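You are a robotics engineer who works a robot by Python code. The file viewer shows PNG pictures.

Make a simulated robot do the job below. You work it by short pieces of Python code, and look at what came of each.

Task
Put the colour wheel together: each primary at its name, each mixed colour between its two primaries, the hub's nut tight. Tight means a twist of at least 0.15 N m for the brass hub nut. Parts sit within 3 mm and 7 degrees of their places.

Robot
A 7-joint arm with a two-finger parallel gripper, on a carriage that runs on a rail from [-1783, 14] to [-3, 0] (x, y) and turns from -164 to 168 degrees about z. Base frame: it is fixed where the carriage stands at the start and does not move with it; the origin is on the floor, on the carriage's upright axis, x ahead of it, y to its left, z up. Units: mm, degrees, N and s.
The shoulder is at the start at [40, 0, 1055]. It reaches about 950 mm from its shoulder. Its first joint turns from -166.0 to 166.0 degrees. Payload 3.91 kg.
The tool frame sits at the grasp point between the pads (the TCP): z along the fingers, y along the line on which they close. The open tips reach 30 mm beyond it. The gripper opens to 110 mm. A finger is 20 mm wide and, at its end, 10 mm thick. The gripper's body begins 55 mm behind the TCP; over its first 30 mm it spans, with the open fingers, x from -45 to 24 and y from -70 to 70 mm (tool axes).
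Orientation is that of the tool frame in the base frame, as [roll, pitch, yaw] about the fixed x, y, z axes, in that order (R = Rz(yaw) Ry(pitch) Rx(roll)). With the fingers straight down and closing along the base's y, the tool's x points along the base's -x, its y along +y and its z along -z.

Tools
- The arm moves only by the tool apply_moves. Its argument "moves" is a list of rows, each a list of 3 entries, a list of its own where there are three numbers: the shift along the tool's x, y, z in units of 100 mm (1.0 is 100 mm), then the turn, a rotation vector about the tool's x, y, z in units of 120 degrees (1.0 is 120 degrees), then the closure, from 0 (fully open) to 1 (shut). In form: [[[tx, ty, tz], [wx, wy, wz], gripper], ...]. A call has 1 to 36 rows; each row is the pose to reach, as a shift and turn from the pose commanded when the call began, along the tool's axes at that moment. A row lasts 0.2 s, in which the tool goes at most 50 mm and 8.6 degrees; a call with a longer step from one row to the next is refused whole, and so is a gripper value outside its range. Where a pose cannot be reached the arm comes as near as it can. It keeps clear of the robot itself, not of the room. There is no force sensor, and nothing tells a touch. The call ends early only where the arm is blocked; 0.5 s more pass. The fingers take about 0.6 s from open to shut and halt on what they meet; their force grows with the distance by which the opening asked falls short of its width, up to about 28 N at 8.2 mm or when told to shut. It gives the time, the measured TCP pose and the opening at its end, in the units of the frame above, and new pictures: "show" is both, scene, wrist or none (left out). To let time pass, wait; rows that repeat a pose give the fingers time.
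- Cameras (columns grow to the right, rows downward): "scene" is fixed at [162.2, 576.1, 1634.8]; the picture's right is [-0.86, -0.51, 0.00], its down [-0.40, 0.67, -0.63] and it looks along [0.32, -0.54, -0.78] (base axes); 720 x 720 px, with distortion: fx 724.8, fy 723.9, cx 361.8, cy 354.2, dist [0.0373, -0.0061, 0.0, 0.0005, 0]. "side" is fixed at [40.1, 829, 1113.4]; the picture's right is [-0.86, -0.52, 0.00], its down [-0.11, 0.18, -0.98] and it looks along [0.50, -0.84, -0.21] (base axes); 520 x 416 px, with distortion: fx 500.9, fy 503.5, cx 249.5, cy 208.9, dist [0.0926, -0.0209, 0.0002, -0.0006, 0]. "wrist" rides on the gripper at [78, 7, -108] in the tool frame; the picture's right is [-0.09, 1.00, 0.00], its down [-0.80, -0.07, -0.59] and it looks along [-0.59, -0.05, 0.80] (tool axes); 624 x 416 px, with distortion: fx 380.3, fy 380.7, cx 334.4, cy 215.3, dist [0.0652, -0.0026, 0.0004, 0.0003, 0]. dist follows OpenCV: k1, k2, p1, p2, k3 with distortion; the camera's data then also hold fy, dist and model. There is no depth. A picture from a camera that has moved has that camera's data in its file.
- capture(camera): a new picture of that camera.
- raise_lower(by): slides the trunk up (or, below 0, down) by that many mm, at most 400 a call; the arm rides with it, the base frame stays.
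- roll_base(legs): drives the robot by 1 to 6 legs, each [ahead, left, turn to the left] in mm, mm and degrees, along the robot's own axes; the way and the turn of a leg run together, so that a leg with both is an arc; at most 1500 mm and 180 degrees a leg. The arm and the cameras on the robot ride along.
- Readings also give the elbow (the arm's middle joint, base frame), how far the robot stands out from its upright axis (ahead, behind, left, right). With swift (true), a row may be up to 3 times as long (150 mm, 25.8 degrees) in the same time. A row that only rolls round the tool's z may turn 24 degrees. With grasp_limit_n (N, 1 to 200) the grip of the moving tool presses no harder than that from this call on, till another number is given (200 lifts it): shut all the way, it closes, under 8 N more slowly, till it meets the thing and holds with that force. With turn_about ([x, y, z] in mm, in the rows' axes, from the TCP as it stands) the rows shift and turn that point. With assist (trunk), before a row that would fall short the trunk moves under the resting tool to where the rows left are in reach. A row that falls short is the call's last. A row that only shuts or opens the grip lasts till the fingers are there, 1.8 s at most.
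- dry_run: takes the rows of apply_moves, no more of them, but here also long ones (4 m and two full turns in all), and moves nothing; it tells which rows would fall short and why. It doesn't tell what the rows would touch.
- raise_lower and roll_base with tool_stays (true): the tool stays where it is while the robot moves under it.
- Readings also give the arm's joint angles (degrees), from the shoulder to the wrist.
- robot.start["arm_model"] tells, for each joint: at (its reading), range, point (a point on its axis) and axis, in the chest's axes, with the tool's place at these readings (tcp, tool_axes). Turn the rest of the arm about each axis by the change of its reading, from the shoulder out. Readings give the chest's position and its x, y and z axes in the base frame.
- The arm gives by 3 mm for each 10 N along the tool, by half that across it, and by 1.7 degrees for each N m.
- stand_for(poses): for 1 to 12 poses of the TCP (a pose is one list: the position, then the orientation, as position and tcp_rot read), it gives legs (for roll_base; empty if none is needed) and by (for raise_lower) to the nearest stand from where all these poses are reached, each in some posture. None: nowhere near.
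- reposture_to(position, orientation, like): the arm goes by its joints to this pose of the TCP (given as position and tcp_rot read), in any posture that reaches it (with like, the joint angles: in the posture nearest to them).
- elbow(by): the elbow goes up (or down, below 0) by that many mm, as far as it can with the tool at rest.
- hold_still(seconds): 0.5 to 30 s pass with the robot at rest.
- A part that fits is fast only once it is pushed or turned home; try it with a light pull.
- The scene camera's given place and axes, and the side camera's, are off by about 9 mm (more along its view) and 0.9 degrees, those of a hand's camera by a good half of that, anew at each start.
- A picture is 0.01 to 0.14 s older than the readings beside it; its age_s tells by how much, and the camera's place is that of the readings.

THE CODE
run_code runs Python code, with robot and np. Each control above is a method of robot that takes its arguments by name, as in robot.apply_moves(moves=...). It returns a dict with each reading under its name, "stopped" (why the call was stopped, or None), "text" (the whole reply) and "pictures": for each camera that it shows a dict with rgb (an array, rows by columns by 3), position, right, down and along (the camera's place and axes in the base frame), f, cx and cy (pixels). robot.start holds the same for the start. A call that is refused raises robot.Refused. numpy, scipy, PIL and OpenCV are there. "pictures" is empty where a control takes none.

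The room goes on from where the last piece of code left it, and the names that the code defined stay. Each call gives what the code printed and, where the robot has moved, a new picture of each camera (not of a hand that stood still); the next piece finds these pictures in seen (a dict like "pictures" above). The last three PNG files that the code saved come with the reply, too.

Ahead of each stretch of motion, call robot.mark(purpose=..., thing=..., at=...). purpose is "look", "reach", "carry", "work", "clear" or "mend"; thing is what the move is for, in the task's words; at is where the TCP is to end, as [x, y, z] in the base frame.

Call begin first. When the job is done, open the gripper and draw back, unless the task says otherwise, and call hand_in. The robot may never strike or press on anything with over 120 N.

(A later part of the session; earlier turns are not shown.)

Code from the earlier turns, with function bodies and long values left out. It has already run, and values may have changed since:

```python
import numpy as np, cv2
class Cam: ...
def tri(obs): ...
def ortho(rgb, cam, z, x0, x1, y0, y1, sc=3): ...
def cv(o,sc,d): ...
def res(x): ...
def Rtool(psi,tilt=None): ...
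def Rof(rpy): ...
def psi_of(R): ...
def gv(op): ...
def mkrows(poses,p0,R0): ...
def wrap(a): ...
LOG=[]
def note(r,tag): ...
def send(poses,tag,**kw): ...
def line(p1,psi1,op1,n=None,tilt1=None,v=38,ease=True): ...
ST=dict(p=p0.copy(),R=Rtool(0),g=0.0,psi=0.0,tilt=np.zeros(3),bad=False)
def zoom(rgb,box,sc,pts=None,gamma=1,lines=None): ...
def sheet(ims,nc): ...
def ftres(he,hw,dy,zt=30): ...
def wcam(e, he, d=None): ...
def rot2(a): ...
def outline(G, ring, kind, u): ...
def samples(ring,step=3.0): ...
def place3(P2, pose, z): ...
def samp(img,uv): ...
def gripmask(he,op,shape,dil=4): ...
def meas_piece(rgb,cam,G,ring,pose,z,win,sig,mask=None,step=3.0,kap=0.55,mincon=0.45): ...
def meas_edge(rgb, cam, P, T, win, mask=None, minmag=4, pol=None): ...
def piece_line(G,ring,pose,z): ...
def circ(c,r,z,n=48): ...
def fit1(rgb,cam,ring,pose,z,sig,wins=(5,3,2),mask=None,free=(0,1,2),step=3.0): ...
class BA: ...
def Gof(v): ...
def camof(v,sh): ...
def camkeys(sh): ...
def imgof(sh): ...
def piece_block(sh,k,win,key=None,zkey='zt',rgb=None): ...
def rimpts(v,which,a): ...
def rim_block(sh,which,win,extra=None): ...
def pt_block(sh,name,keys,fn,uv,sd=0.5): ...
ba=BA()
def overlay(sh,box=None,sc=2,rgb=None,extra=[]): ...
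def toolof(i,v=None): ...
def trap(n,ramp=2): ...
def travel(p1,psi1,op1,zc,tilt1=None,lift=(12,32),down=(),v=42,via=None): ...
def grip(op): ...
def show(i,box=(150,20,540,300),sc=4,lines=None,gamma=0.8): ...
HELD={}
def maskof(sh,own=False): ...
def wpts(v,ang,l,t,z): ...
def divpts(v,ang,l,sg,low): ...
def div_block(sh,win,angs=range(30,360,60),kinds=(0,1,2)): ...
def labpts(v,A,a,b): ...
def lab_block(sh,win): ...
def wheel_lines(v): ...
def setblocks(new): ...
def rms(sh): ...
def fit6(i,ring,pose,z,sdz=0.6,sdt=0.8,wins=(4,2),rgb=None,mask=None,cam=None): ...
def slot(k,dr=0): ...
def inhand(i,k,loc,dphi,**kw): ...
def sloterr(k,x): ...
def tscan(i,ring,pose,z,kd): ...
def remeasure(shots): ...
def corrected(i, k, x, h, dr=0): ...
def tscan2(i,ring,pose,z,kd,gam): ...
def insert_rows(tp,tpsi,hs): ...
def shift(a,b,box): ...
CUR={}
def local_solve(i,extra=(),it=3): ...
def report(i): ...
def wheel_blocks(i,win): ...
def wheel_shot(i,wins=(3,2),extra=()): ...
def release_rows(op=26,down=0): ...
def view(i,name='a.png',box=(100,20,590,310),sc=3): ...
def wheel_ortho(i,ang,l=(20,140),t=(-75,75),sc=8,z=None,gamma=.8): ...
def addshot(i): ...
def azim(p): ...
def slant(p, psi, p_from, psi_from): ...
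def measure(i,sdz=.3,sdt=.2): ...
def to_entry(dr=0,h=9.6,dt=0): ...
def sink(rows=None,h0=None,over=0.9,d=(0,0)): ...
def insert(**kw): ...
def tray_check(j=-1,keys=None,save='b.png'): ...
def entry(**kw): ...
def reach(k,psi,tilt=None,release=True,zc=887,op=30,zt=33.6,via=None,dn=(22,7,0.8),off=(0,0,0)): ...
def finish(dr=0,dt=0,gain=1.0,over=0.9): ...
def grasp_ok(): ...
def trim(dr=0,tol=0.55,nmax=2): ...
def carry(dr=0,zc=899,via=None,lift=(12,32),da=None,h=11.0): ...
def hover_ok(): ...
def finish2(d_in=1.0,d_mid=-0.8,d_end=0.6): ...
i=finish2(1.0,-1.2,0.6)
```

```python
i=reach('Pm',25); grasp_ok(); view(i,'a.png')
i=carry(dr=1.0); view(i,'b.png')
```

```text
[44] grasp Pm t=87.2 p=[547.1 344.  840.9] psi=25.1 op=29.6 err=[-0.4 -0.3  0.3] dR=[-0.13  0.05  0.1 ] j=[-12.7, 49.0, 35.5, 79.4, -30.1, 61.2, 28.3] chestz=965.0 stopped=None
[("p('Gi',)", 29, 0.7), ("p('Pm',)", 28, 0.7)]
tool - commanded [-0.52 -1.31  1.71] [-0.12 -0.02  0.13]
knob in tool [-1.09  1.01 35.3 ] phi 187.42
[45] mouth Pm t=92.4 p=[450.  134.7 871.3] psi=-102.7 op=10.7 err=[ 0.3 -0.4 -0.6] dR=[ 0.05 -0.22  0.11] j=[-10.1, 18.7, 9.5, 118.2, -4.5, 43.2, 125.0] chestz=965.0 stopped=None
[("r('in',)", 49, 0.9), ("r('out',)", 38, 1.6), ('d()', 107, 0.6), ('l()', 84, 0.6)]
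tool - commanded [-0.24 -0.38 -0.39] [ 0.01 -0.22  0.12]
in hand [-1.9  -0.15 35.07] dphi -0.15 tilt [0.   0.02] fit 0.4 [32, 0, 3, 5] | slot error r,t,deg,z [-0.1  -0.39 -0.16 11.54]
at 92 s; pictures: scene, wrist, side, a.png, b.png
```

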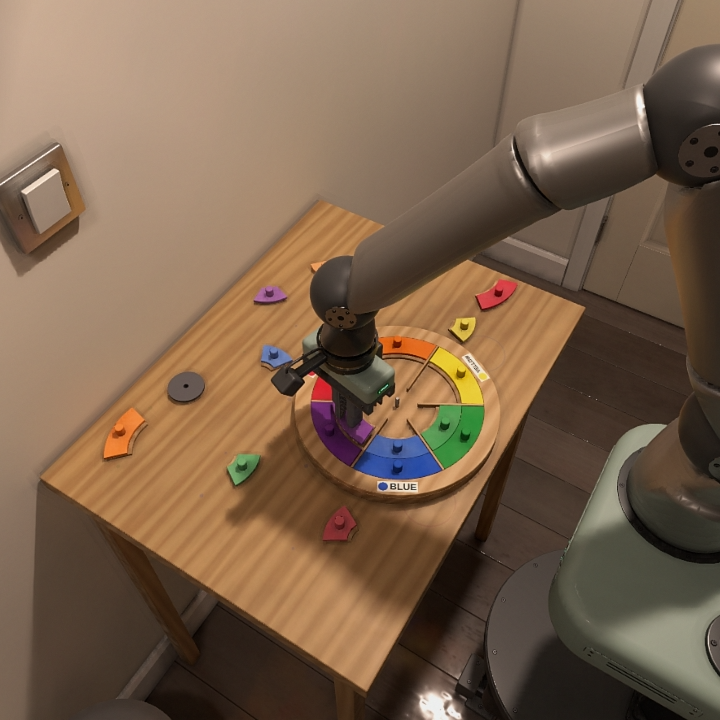

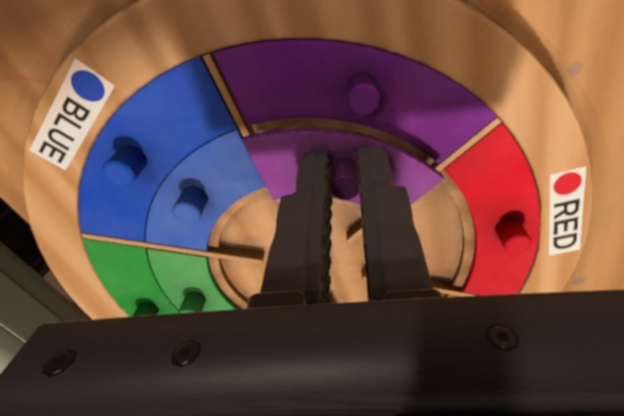

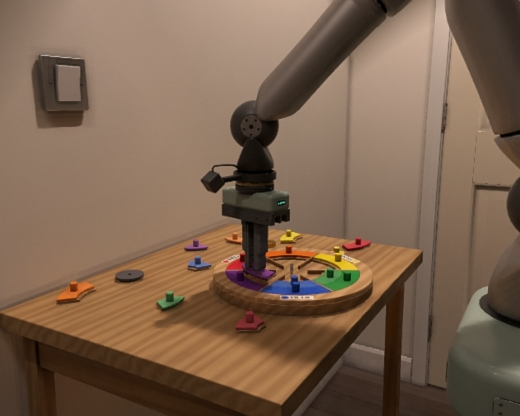

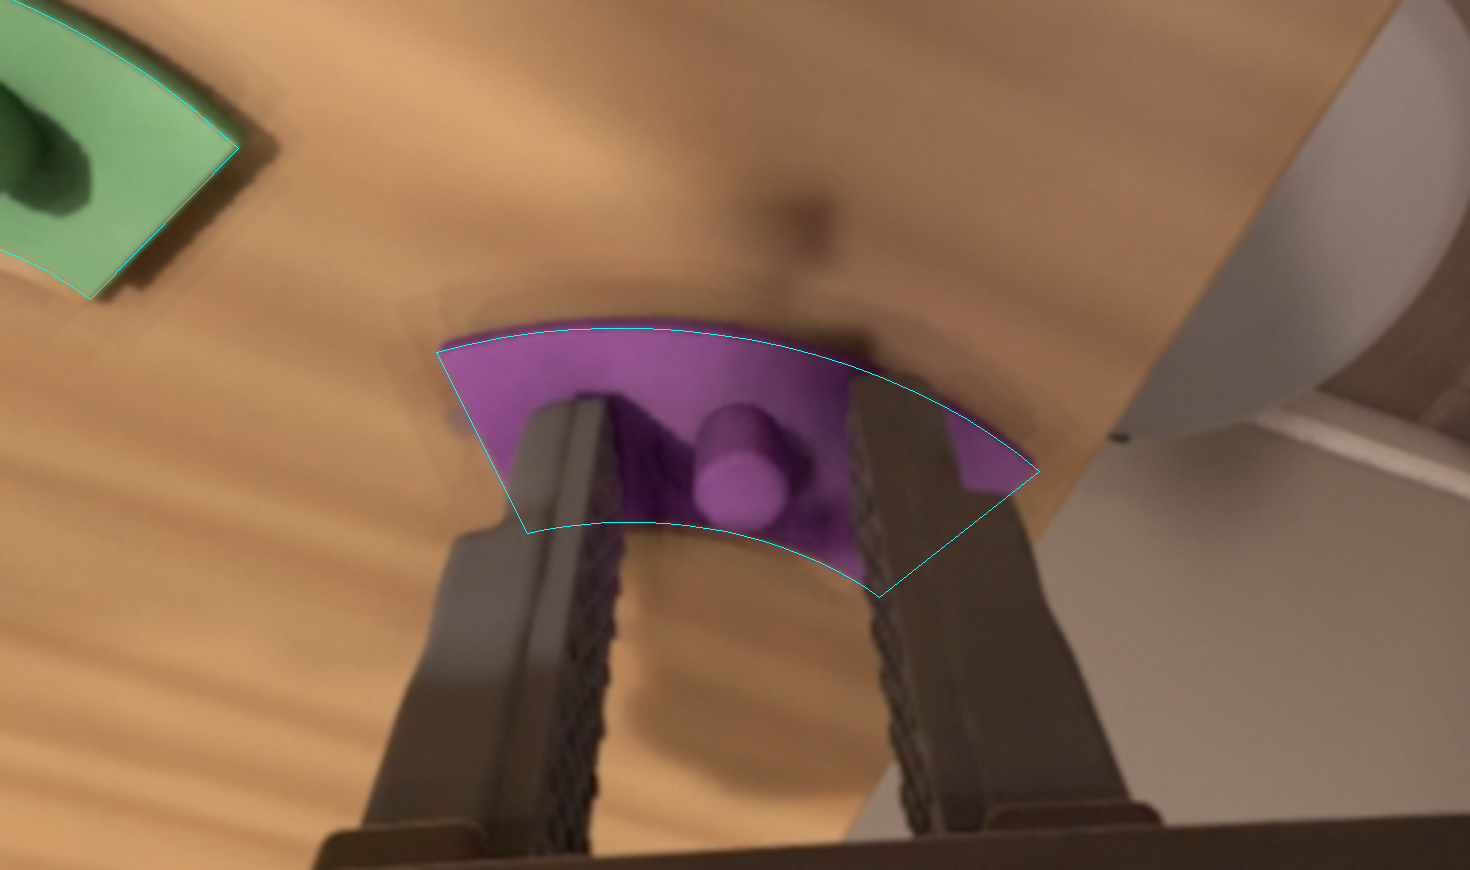

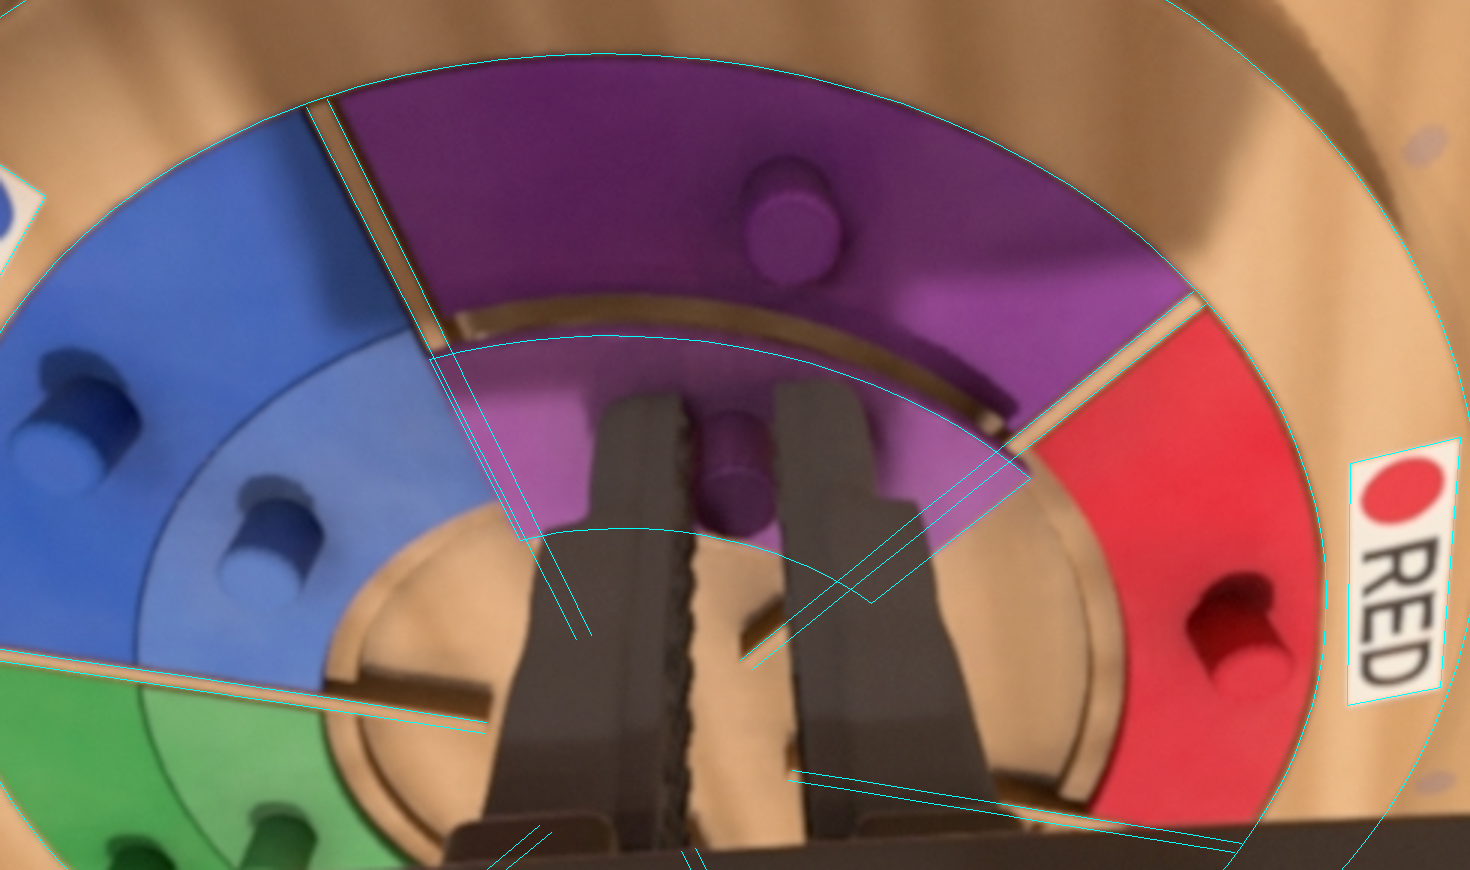

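```python
def finish2(d_in=1.0,d_mid=-0.8,d_end=0.6,deep=0):
    k=CUR['k']; i=CUR['i']; x=CUR['x']; p,R=toolof(i)
    CUR['loc']=R.T@(x[[0,1,5]]-p); CUR['dphi']=x[2]-psi_of(R); rows=[]
    for h,d in [(9.6,d_in),(6.8,d_in),(5.8,d_mid),(2.4,d_mid),(0.8-deep,d_end),(-0.4-deep,d_end)]:
        tp,tpsi=corrected(i,k,x,h,d); rows.append((tp,Rtool(tpsi,ST['tilt']),1.0))
    print('first step',(rows[0][0]-ST['p']).round(2),round(tpsi-ST['psi'],2)); ST['psi']=tpsi
    send(rows,'in '+k); i=len(LOG)-1; addshot(i); return measure(i,sdz=.6,sdt=.6)
i=finish2(0.9,-1.1,0.5,deep=0.7); show(i,(150,20,540,260),4).save('a.png')
```

```text
first step [ 0.17  1.05 -1.94] 0.16
[46] in Pm t=93.9 p=[449.1 135.1 860.1] psi=-102.7 op=10.7 err=[-0.6 -0.7  0.9] dR=[-0.02 -0.1  -0.05] j=[-10.4, 20.0, 9.2, 118.8, -4.9, 41.5, 125.4] chestz=965.0 stopped=None
[("r('in',)", 41, 1.3), ("r('out',)", 29, 1.2), ('d()', 104, 0.6), ('l()', 84, 0.5)]
tool - commanded [-0.85 -0.86  0.33] [-0.02 -0.16  0.01]
in hand [-2.13 -0.19 35.07] dphi 0.66 tilt [-0. -0.] fit 0.06 [0, 0, 12, 5] | slot error r,t,deg,z [-0.49  0.29  0.54 -0.38]
at 94 s; pictures: scene, wrist, side, a.png
```

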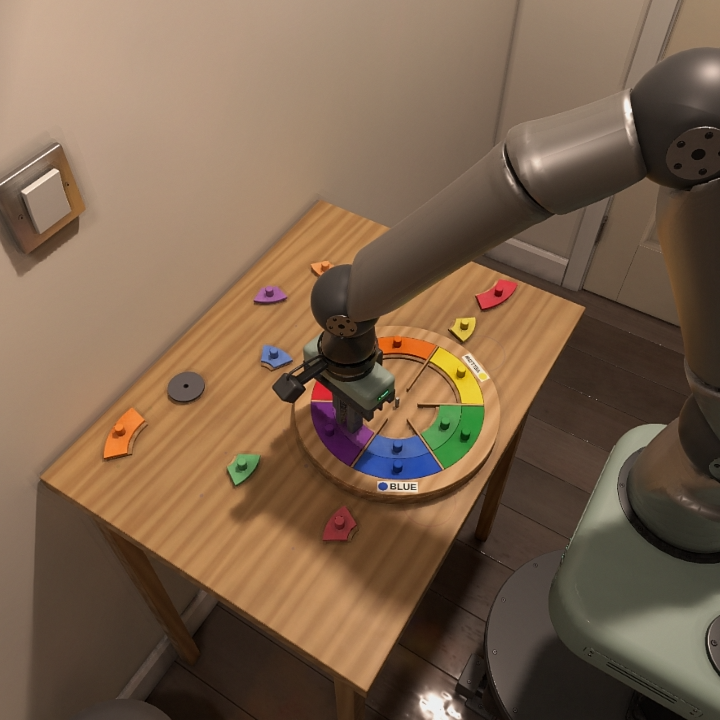

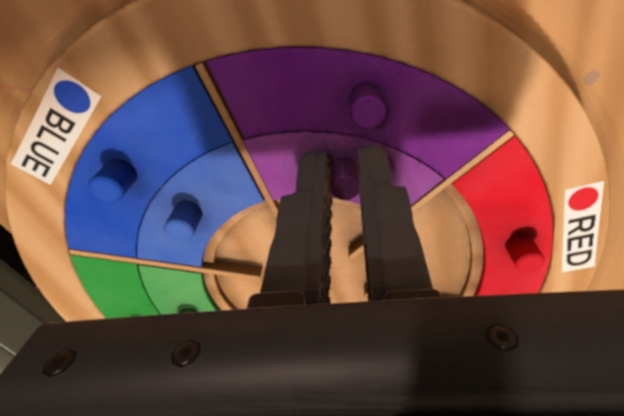

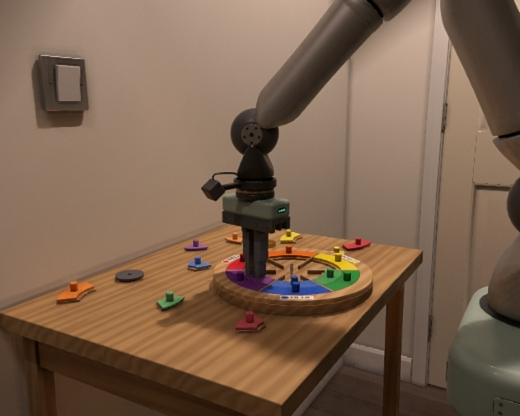

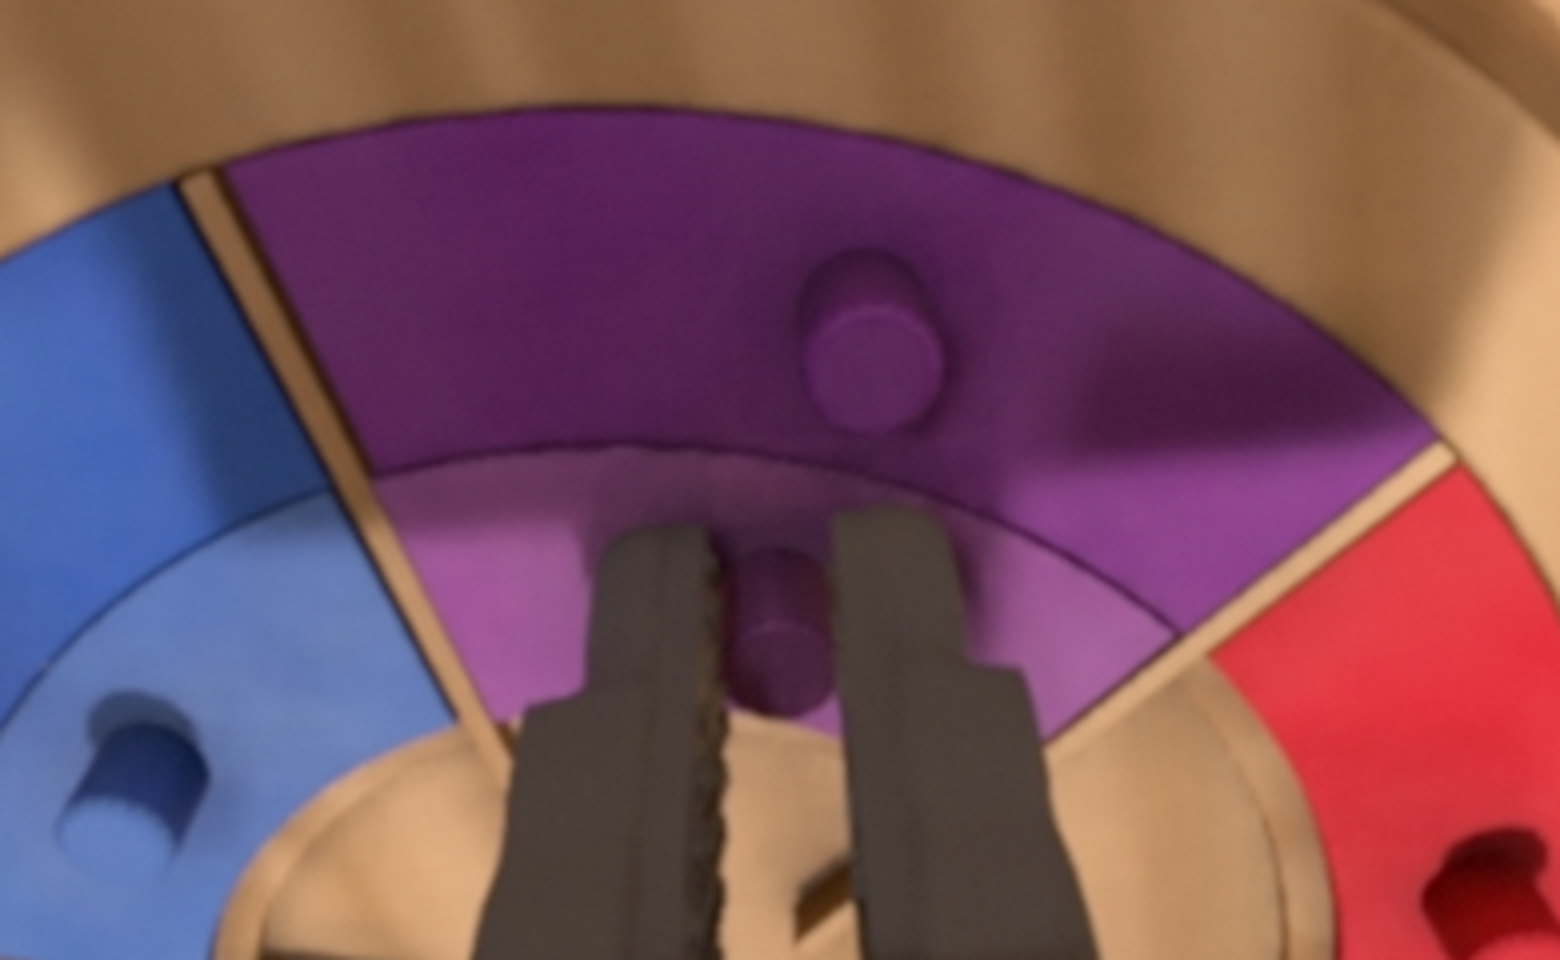

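```python
ba.solve(2)
c1,c2=camof(ba.v,'scene'),camof(ba.v,'side')
for a,b in [((150,612),(310,432)),((475,383),(622,446)),((185,452),(380,262))]:
    print(tri([(c1,np.array(a)/7+(0,130)-.5),(c2,np.array(b)/10+(20,40)-.5)]).round(0))
print(ba.v['Om'],ba.v['wash'])
HAND=np.array([[x_,y_,z_] for x_,y_ in [(-45,-70),(-45,70),(24,-70),(24,70)] for z_ in(-55,-110)]+[[110,y_,z_] for y_ in(-15,30) for z_ in(-95,-150)]+[[48*np.cos(a),48*np.sin(a),z_] for a in np.arange(0,6.28,.5) for z_ in(-120,-205,-255)],float)
import copy
def preview(k,psi,tilt,zt):
    sv=copy.deepcopy(ST); R=Rtool(psi,tilt); tgt=np.r_[ba.v[k][:2],ba.v['zt'][0]+6]-R@[0,0,zt-6]
    ps=travel(tgt,psi,30,887,tilt,lift=(12,26),down=(22,7,.8)); ST.update(sv)
    print(len(ps),'max x of the hand',np.round([(p+HAND@R.T)[:,0].max() for p,R,g in ps]),'top',max((p+HAND@R.T)[:,2].max() for p,R,g in ps),robot.dry_run(moves=mkrows(ps,ST['p'],ST['R']))['text'])
preview('Om',0,(0,-11,0),34.3)
```

```text
cost 774.1 last step 0.212
[ 748.  269. 1142.]
[ 747.  207. 1142.]
[ 739.  259. 1168.]
[707.37628291 292.96796174  16.63064459] [685.22750002 188.07982374 806.7518313 ]
19 max x of the hand [523. 529. 540. 559. 583. 605. 625. 644. 661. 677. 691. 704. 716. 726.
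 733. 736. 736. 736. 736.] top 1146.0271707517813 every row is in reach
at 94 s; pictures: scene, wrist, side
```

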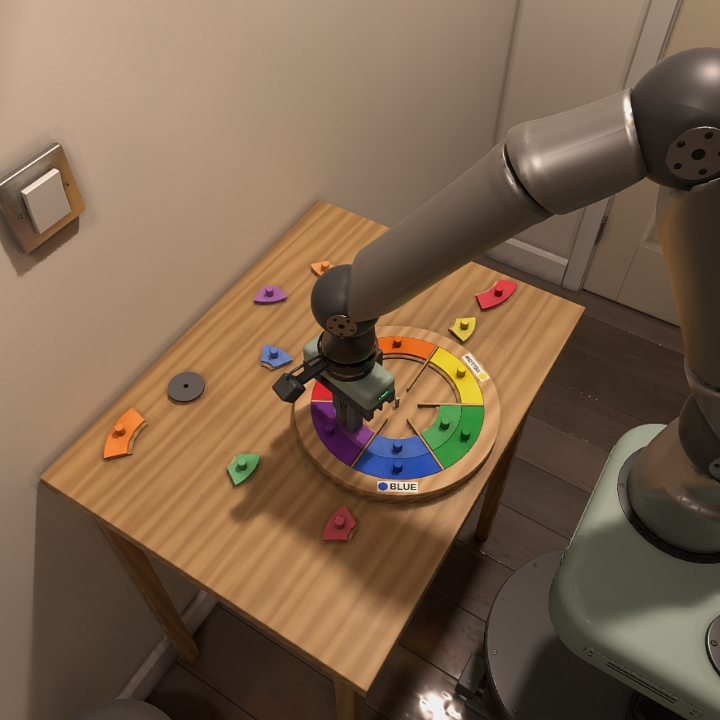

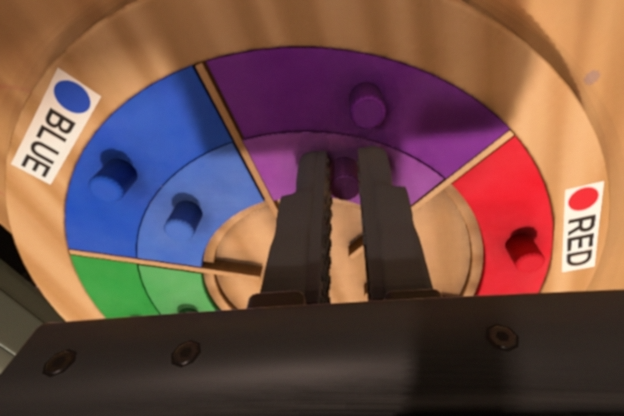

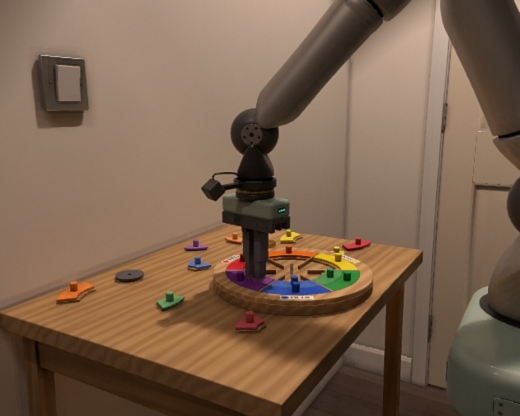

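```python
i=reach('Om',0,tilt=(0,-11,0),zt=34.3); view(i,'a.png')
```

```text
[47] grasp Om t=98.6 p=[701.8 292.2 839.7] psi=0.2 op=28.6 err=[-0.2 -0.8 -1.1] dR=[-0.1  -0.2   0.18] j=[-13.6, 59.1, 26.4, 55.1, -31.4, 61.4, 39.4] chestz=964.6 stopped=None
[("p('Om',)", 31, 1.0)]
tool - commanded [-1.92 -0.02  0.31] [ 0.03 -0.22  0.15]
knob in tool [-0.87 -0.34 34.93] phi 16.6
at 99 s; pictures: scene, wrist, side, a.png
```

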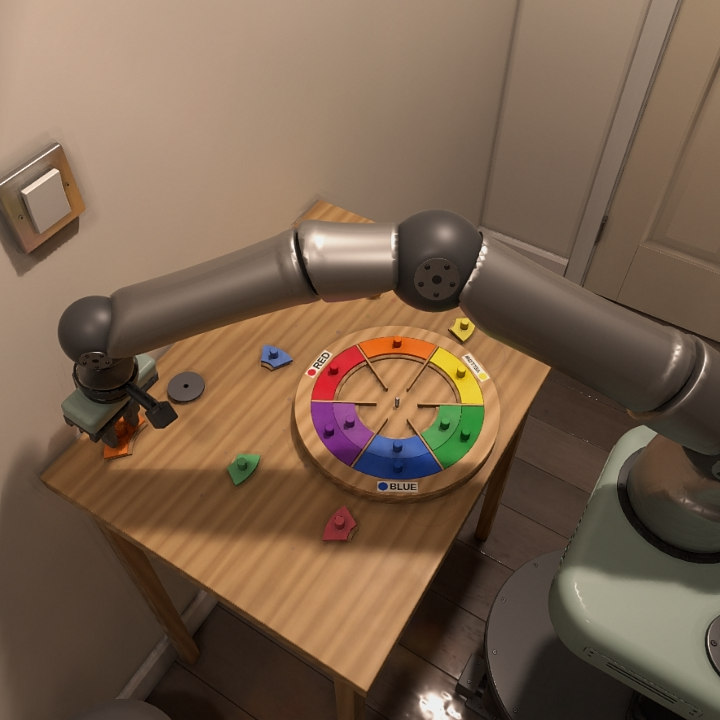

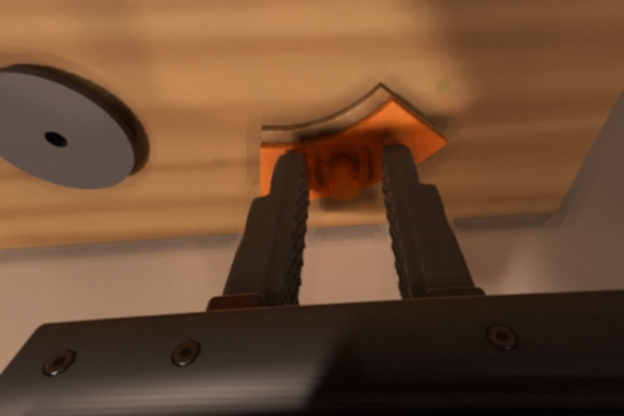

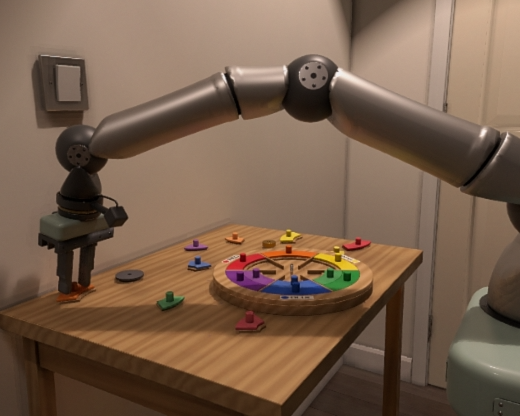

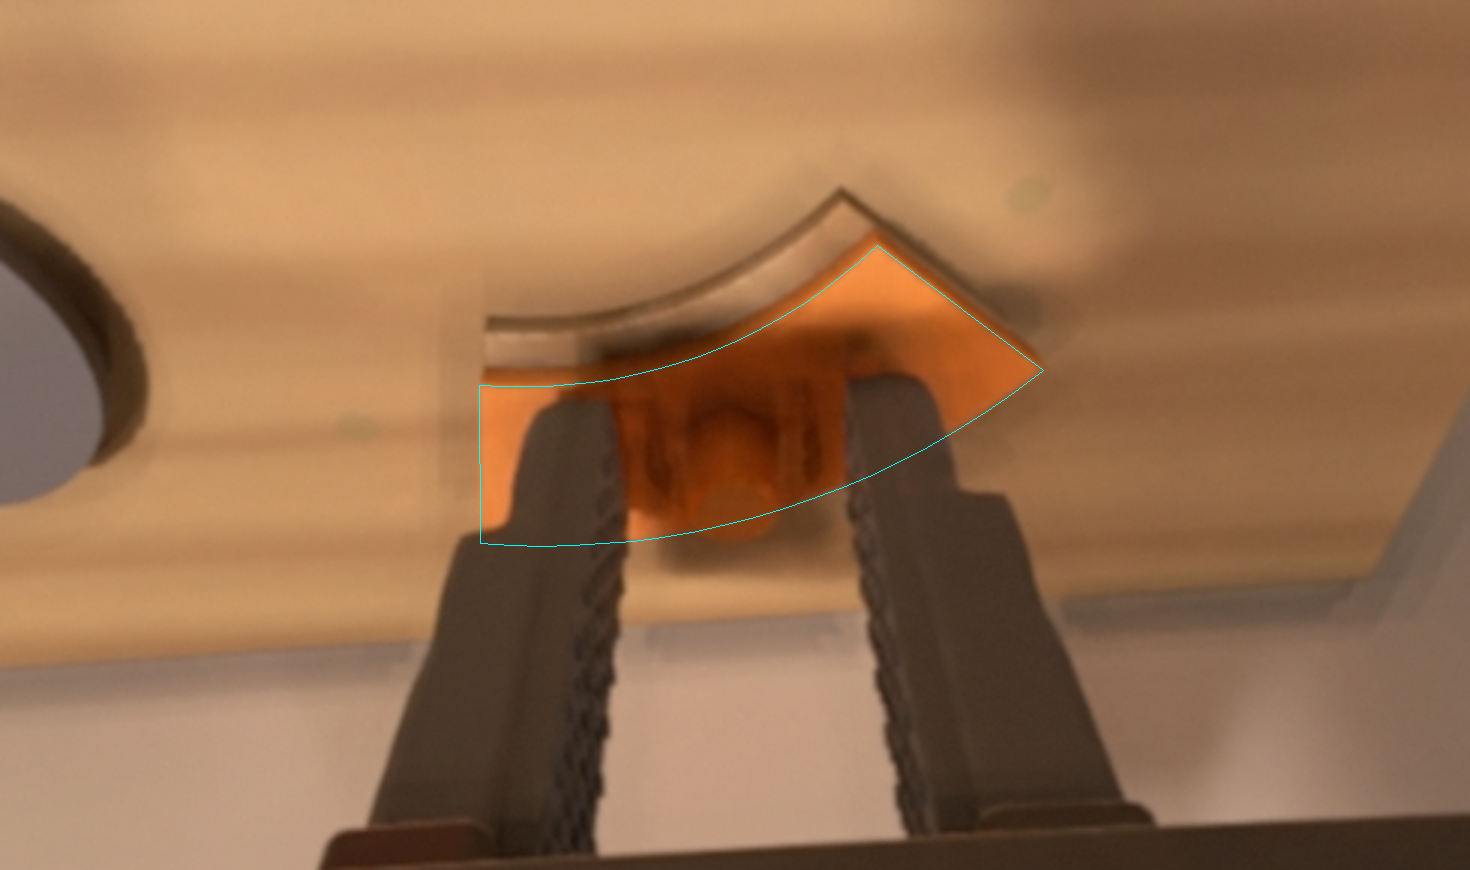

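```python
ba.add('bleed',[0.2,0.2],[0.3,0.3]); ba.v['t'][0]=3.9
def piece_block(sh,k,win,key=None,zkey='zt',rgb=None):
    key=key or k; v=ba.v; ring=k[1]; bi=int(isinstance(sh,str))
    m=meas_piece(imgof(sh) if rgb is None else rgb,camof(v,sh),Gof(v),ring,v[key],v[zkey][0],win,0.8 if bi else 1.1,maskof(sh))
    if m is None: return None
    def f(v): return (np.sum((camof(v,sh).proj(place3(outline(Gof(v),ring,m[:,0],m[:,1])[0],v[key],v[zkey][0]))-m[:,2:4])*m[:,4:6],1)+v['bleed'][bi])/0.35
    return (('piece',sh,key),camkeys(sh)+[key,zkey,'geo'+ring,'bleed'],f,0.25)
src=open('lib8.py').read(); a=src.index('def fit6'); b=src.index('def slot(')
exec(src[a:b].replace("0.45*np.sum((cam.proj(place3(P2,x[:5],x[5]))-m[:,2:4])*m[:,4:6],1)/0.35","0.45*(np.sum((cam.proj(place3(P2,x[:5],x[5]))-m[:,2:4])*m[:,4:6],1)+ba.v['bleed'][0])/0.35"))
old=[b[0] for b in ba.blocks if b[0][0]=='piece']; ba.blocks=[b for b in ba.blocks if b[0][0]!='piece']
setblocks([piece_block(sh,k,2) for _,sh,k in old]); ba.solve(4)
for k in ['he','bleed','zt','geoo','geom','geoi','wheel','rim','div']: print(k,ba.v[k].round(2))
report(i); p,R=toolof(i); loc=R.T@(np.r_[ba.v['Om'][:2],ba.v['zt']]-p); print(loc); CUR['loc']=loc; CUR['dphi']=ba.v['Om'][2]-psi_of(R)
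grasp_ok()
i=carry(dr=1.0); view(i,'b.png')
```

```text
cost 760.1 last step 0.04
he [-2.24 -3.28  6.57 -0.47 -0.56  0.11]
bleed [-0.12 -0.15]
zt [807.06]
geoo [ 86.13 115.39   2.16  30.09 101.03]
geom [56.72 86.27  2.29 30.05 71.53]
geoi [25.79 55.16  1.58 29.87 40.55]
wheel [412.62  71.55  -0.42]
rim [116.43 137.56 824.92 816.77]
div [ 1.4  -0.15]
[("p('Om',)", 31, 1.5)]
tool - commanded [-1.58 -0.29  0.03] [ 0.04 -0.23  0.14]
[-0.81911554 -0.32454354 34.58139669]
[48] mouth Om t=102.8 p=[447.   16.2 871.7] psi=-77.0 op=10.7 err=[0.  0.5 1.3] dR=[-0.05 -0.21 -0.03] j=[-0.6, 15.5, 8.0, 123.8, -20.1, 41.6, 100.5] chestz=964.6 stopped=None
[("p('Yi',)", 17, 1.5), ("r('in',)", 29, 2.0), ("r('out',)", 28, 0.9), ('d()', 112, 1.2), ('l()', 51, 0.7)]
tool - commanded [-0.16  0.31  0.11] [-0.04 -0.27  0.03]
in hand [ 1.03  0.84 30.01] dphi 0.0 tilt [-0.05  0.02] fit 0.57 [0, 14, 8, 12] | slot error r,t,deg,z [-1.49  1.87 -0.15 15.95]
at 103 s; pictures: scene, wrist, side, b.png
```

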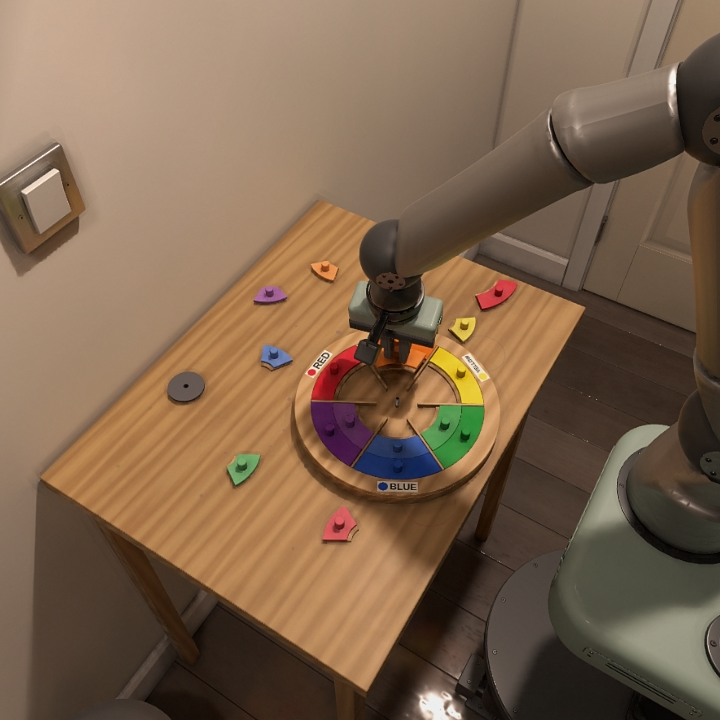

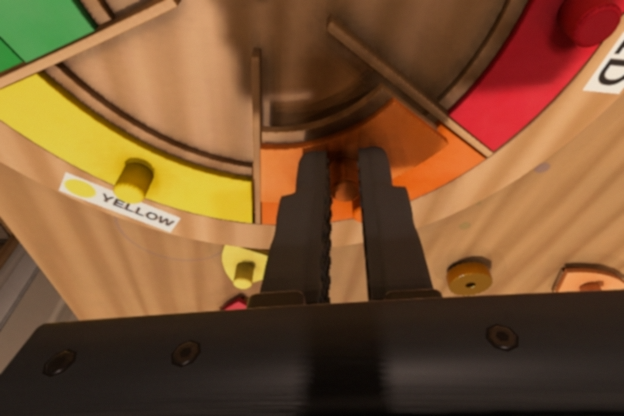

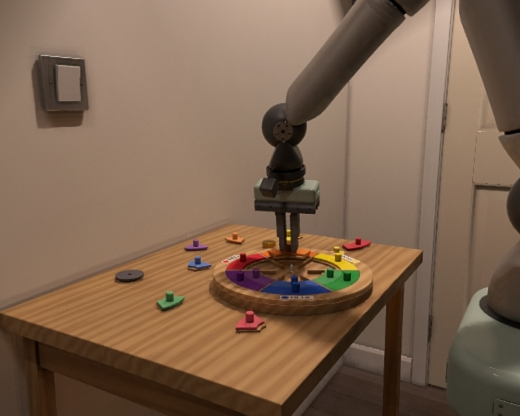

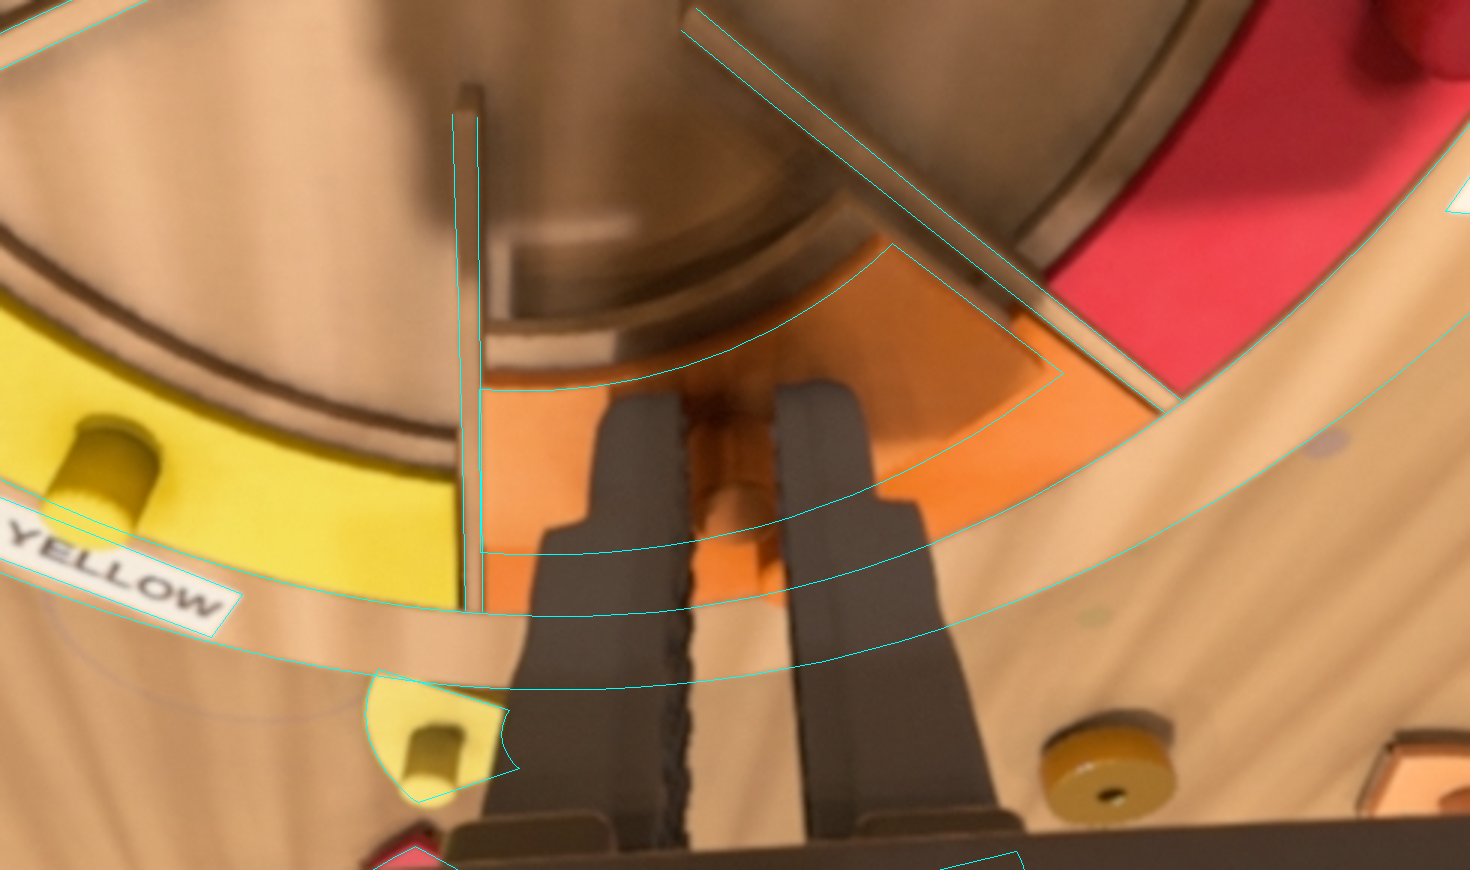

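```python
def direct(i):
    k=CUR['k']; p,R=toolof(i); q=p+R@CUR['loc']; x=np.r_[q[:2],psi_of(R)+CUR['dphi'],0,0,q[2]]
    HELD[i]=[piece_line(Gof(ba.v),k[1],x[:5],x[5])]; CUR.update(x=x,i=i); print('direct: slot error',sloterr(k,x).round(2)); return x
print(CUR['loc']); x=direct(i)
cam=camof(ba.v,i)
A=zoom(imgof(i),(240,60,480,230),7,lines=[cam.proj(HELD[i][0])],gamma=.7)
B=zoom(imgof(47),(240,60,480,230),7,lines=[camof(ba.v,47).proj(piece_line(Gof(ba.v),'m',ba.v['Om'],ba.v['zt'][0]))],gamma=.7)
A.save('a.png'); B.save('b.png')
```

```text
[-0.81911554 -0.         34.58139669]
direct: slot error [ 0.86  0.32 -0.16 11.82]
at 103 s; pictures: a.png, b.png
```

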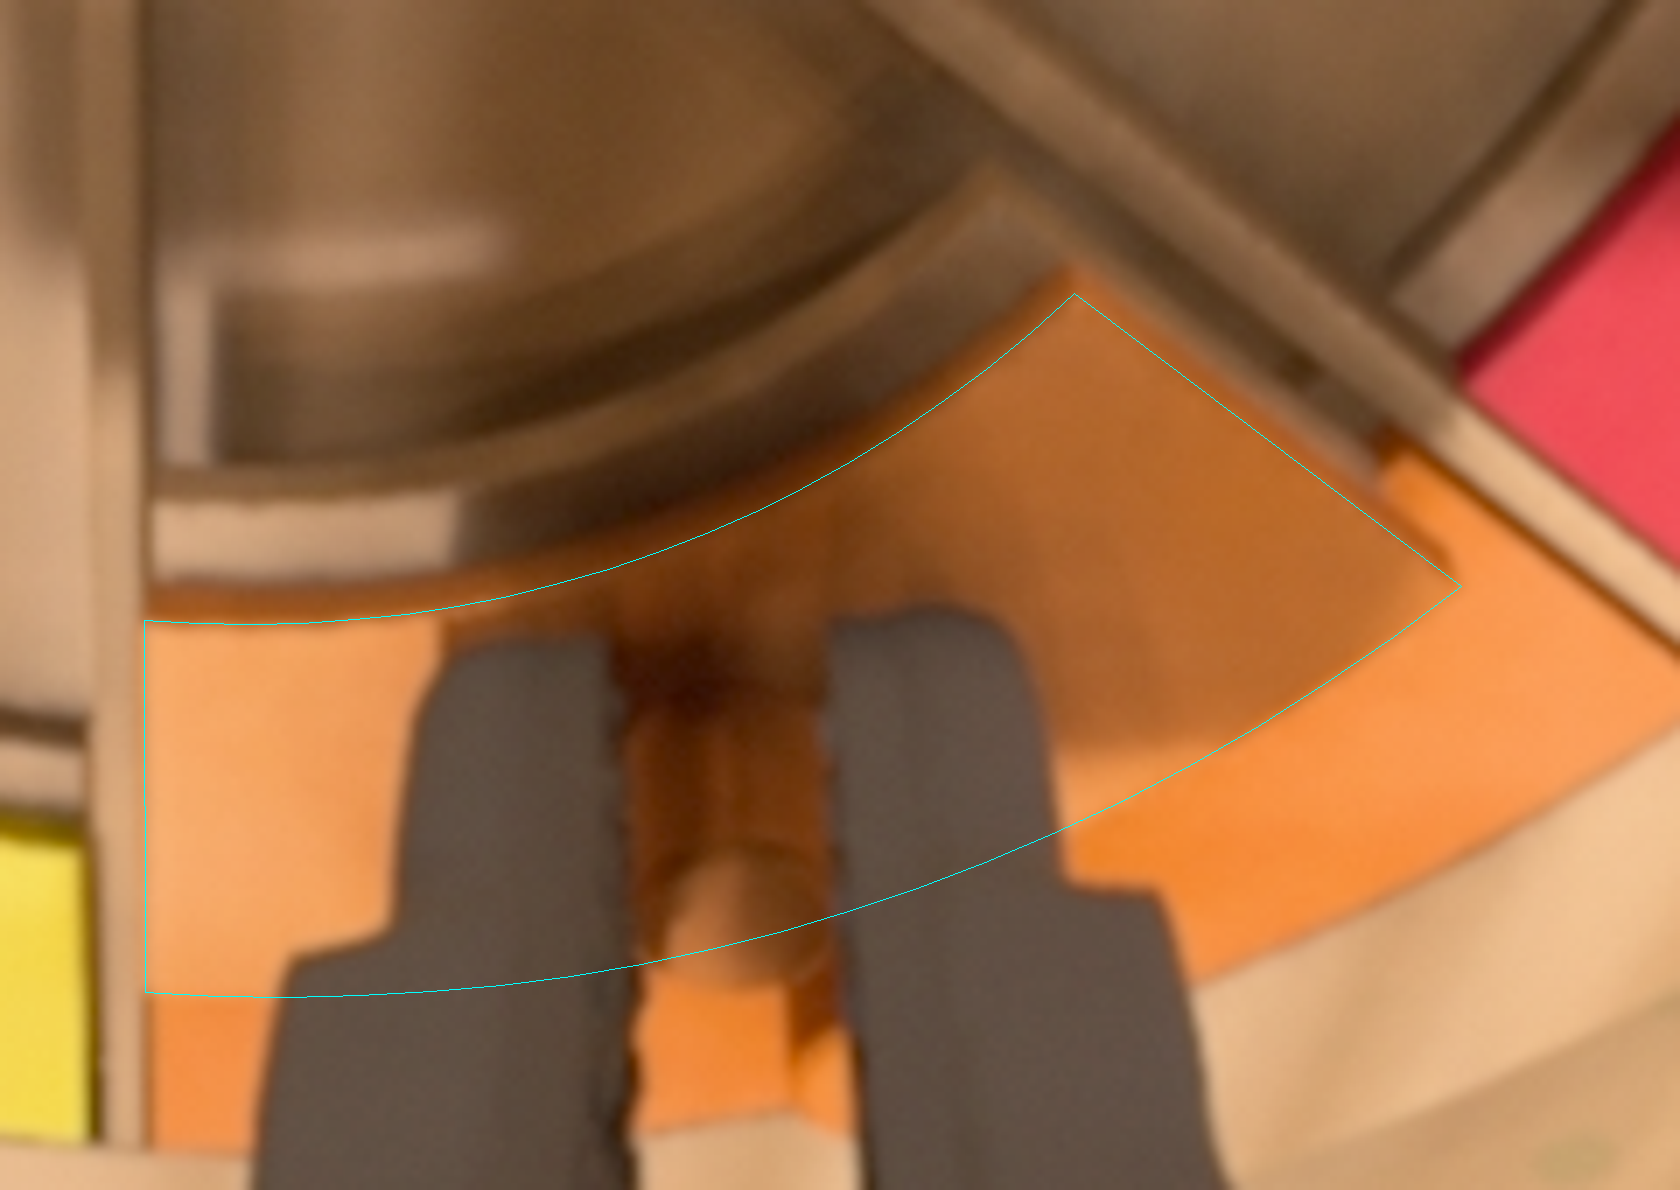

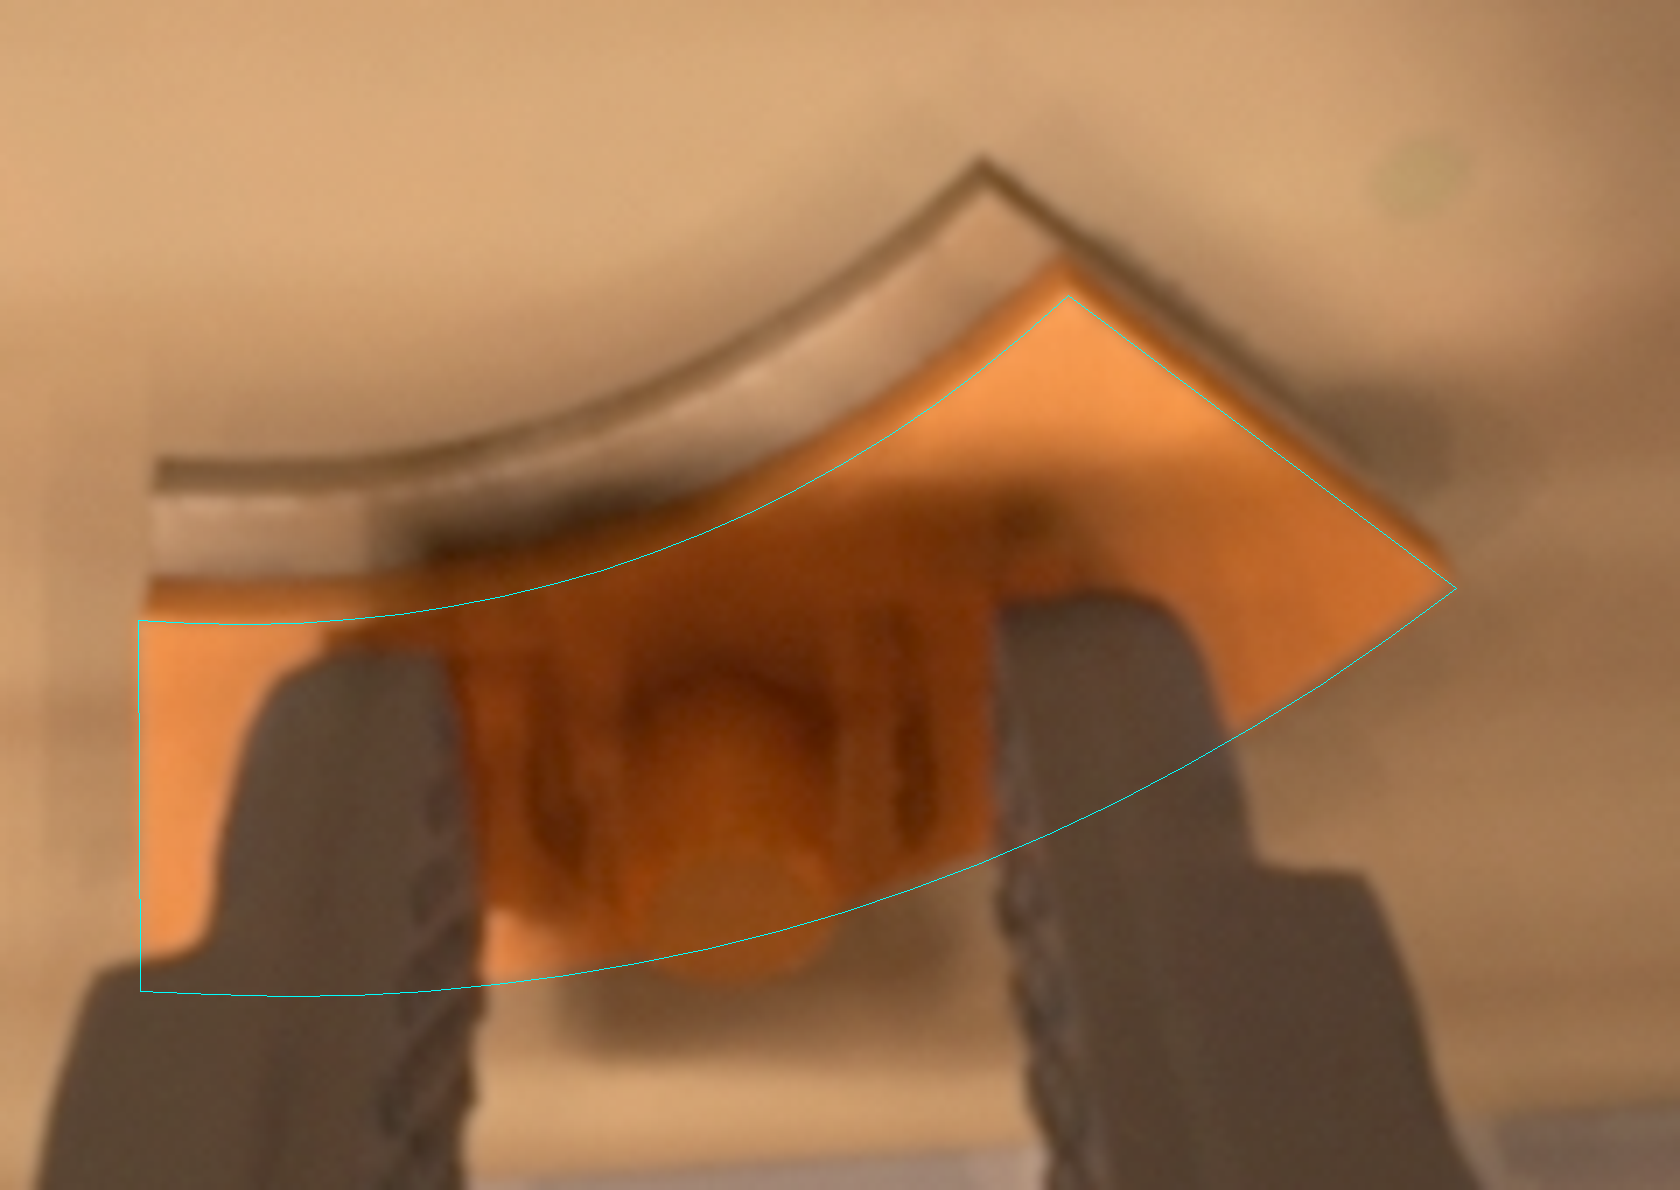

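```python
def measure(i,sdz=.3,sdt=.2):
    k=CUR['k']
    if k[1]=='o' : raise SystemExit
    p,R=toolof(i); q=p+R@CUR['loc']; HELD[i]=[piece_line(Gof(ba.v),k[1],np.r_[q[:2],psi_of(R)+CUR['dphi']],q[2])]
    wheel_shot(i,(6,4,2.5,2)); report(i)
    try:
        x,sd,n=inhand(i,k,CUR['loc'],CUR['dphi'],sdz=0.02,sdt=0.02,wins=(3,2)); p,R=toolof(i)
        print('fit: in hand',(R.T@(x[[0,1,5]]-p)).round(2),'dphi',round(wrap(x[2]-psi_of(R)-CUR['dphi']),2),'sd',round(sd,2),n,'| slot error',sloterr(k,x).round(2)); CUR['xfit']=x
    except Exception as ex: print('no fit'); CUR['xfit']=None
    direct(i); return i
i=finish2(1.0,-0.9,0.8,deep=0.5); show(i,(150,20,540,260),4).save('a.png')
```

```text
first step [-0.23 -0.29 -2.22] 0.16
[49] in Om t=104.3 p=[446.1  15.5 858.6] psi=-77.0 op=10.7 err=[-0.5 -0.1  0.9] dR=[-0.05 -0.24 -0.18] j=[1.0, 17.1, 10.0, 124.5, -22.1, 39.7, 102.7] chestz=965.1 stopped=None
[("p('Yi',)", 14, 1.6), ("r('in',)", 27, 1.9), ("r('out',)", 25, 0.7), ('d()', 117, 1.1), ('l()', 43, 0.6)]
tool - commanded [-0.19  0.25  0.63] [ 0.02 -0.26 -0.17]
fit: in hand [-0.94 -0.31 34.6 ] dphi -0.13 sd 0.58 [0, 17, 12, 4] | slot error [ 0.82 -0.43 -0.32 -0.38]
direct: slot error [ 0.79 -0.09 -0.19 -0.38]
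at 104 s; pictures: scene, wrist, side, a.png
```

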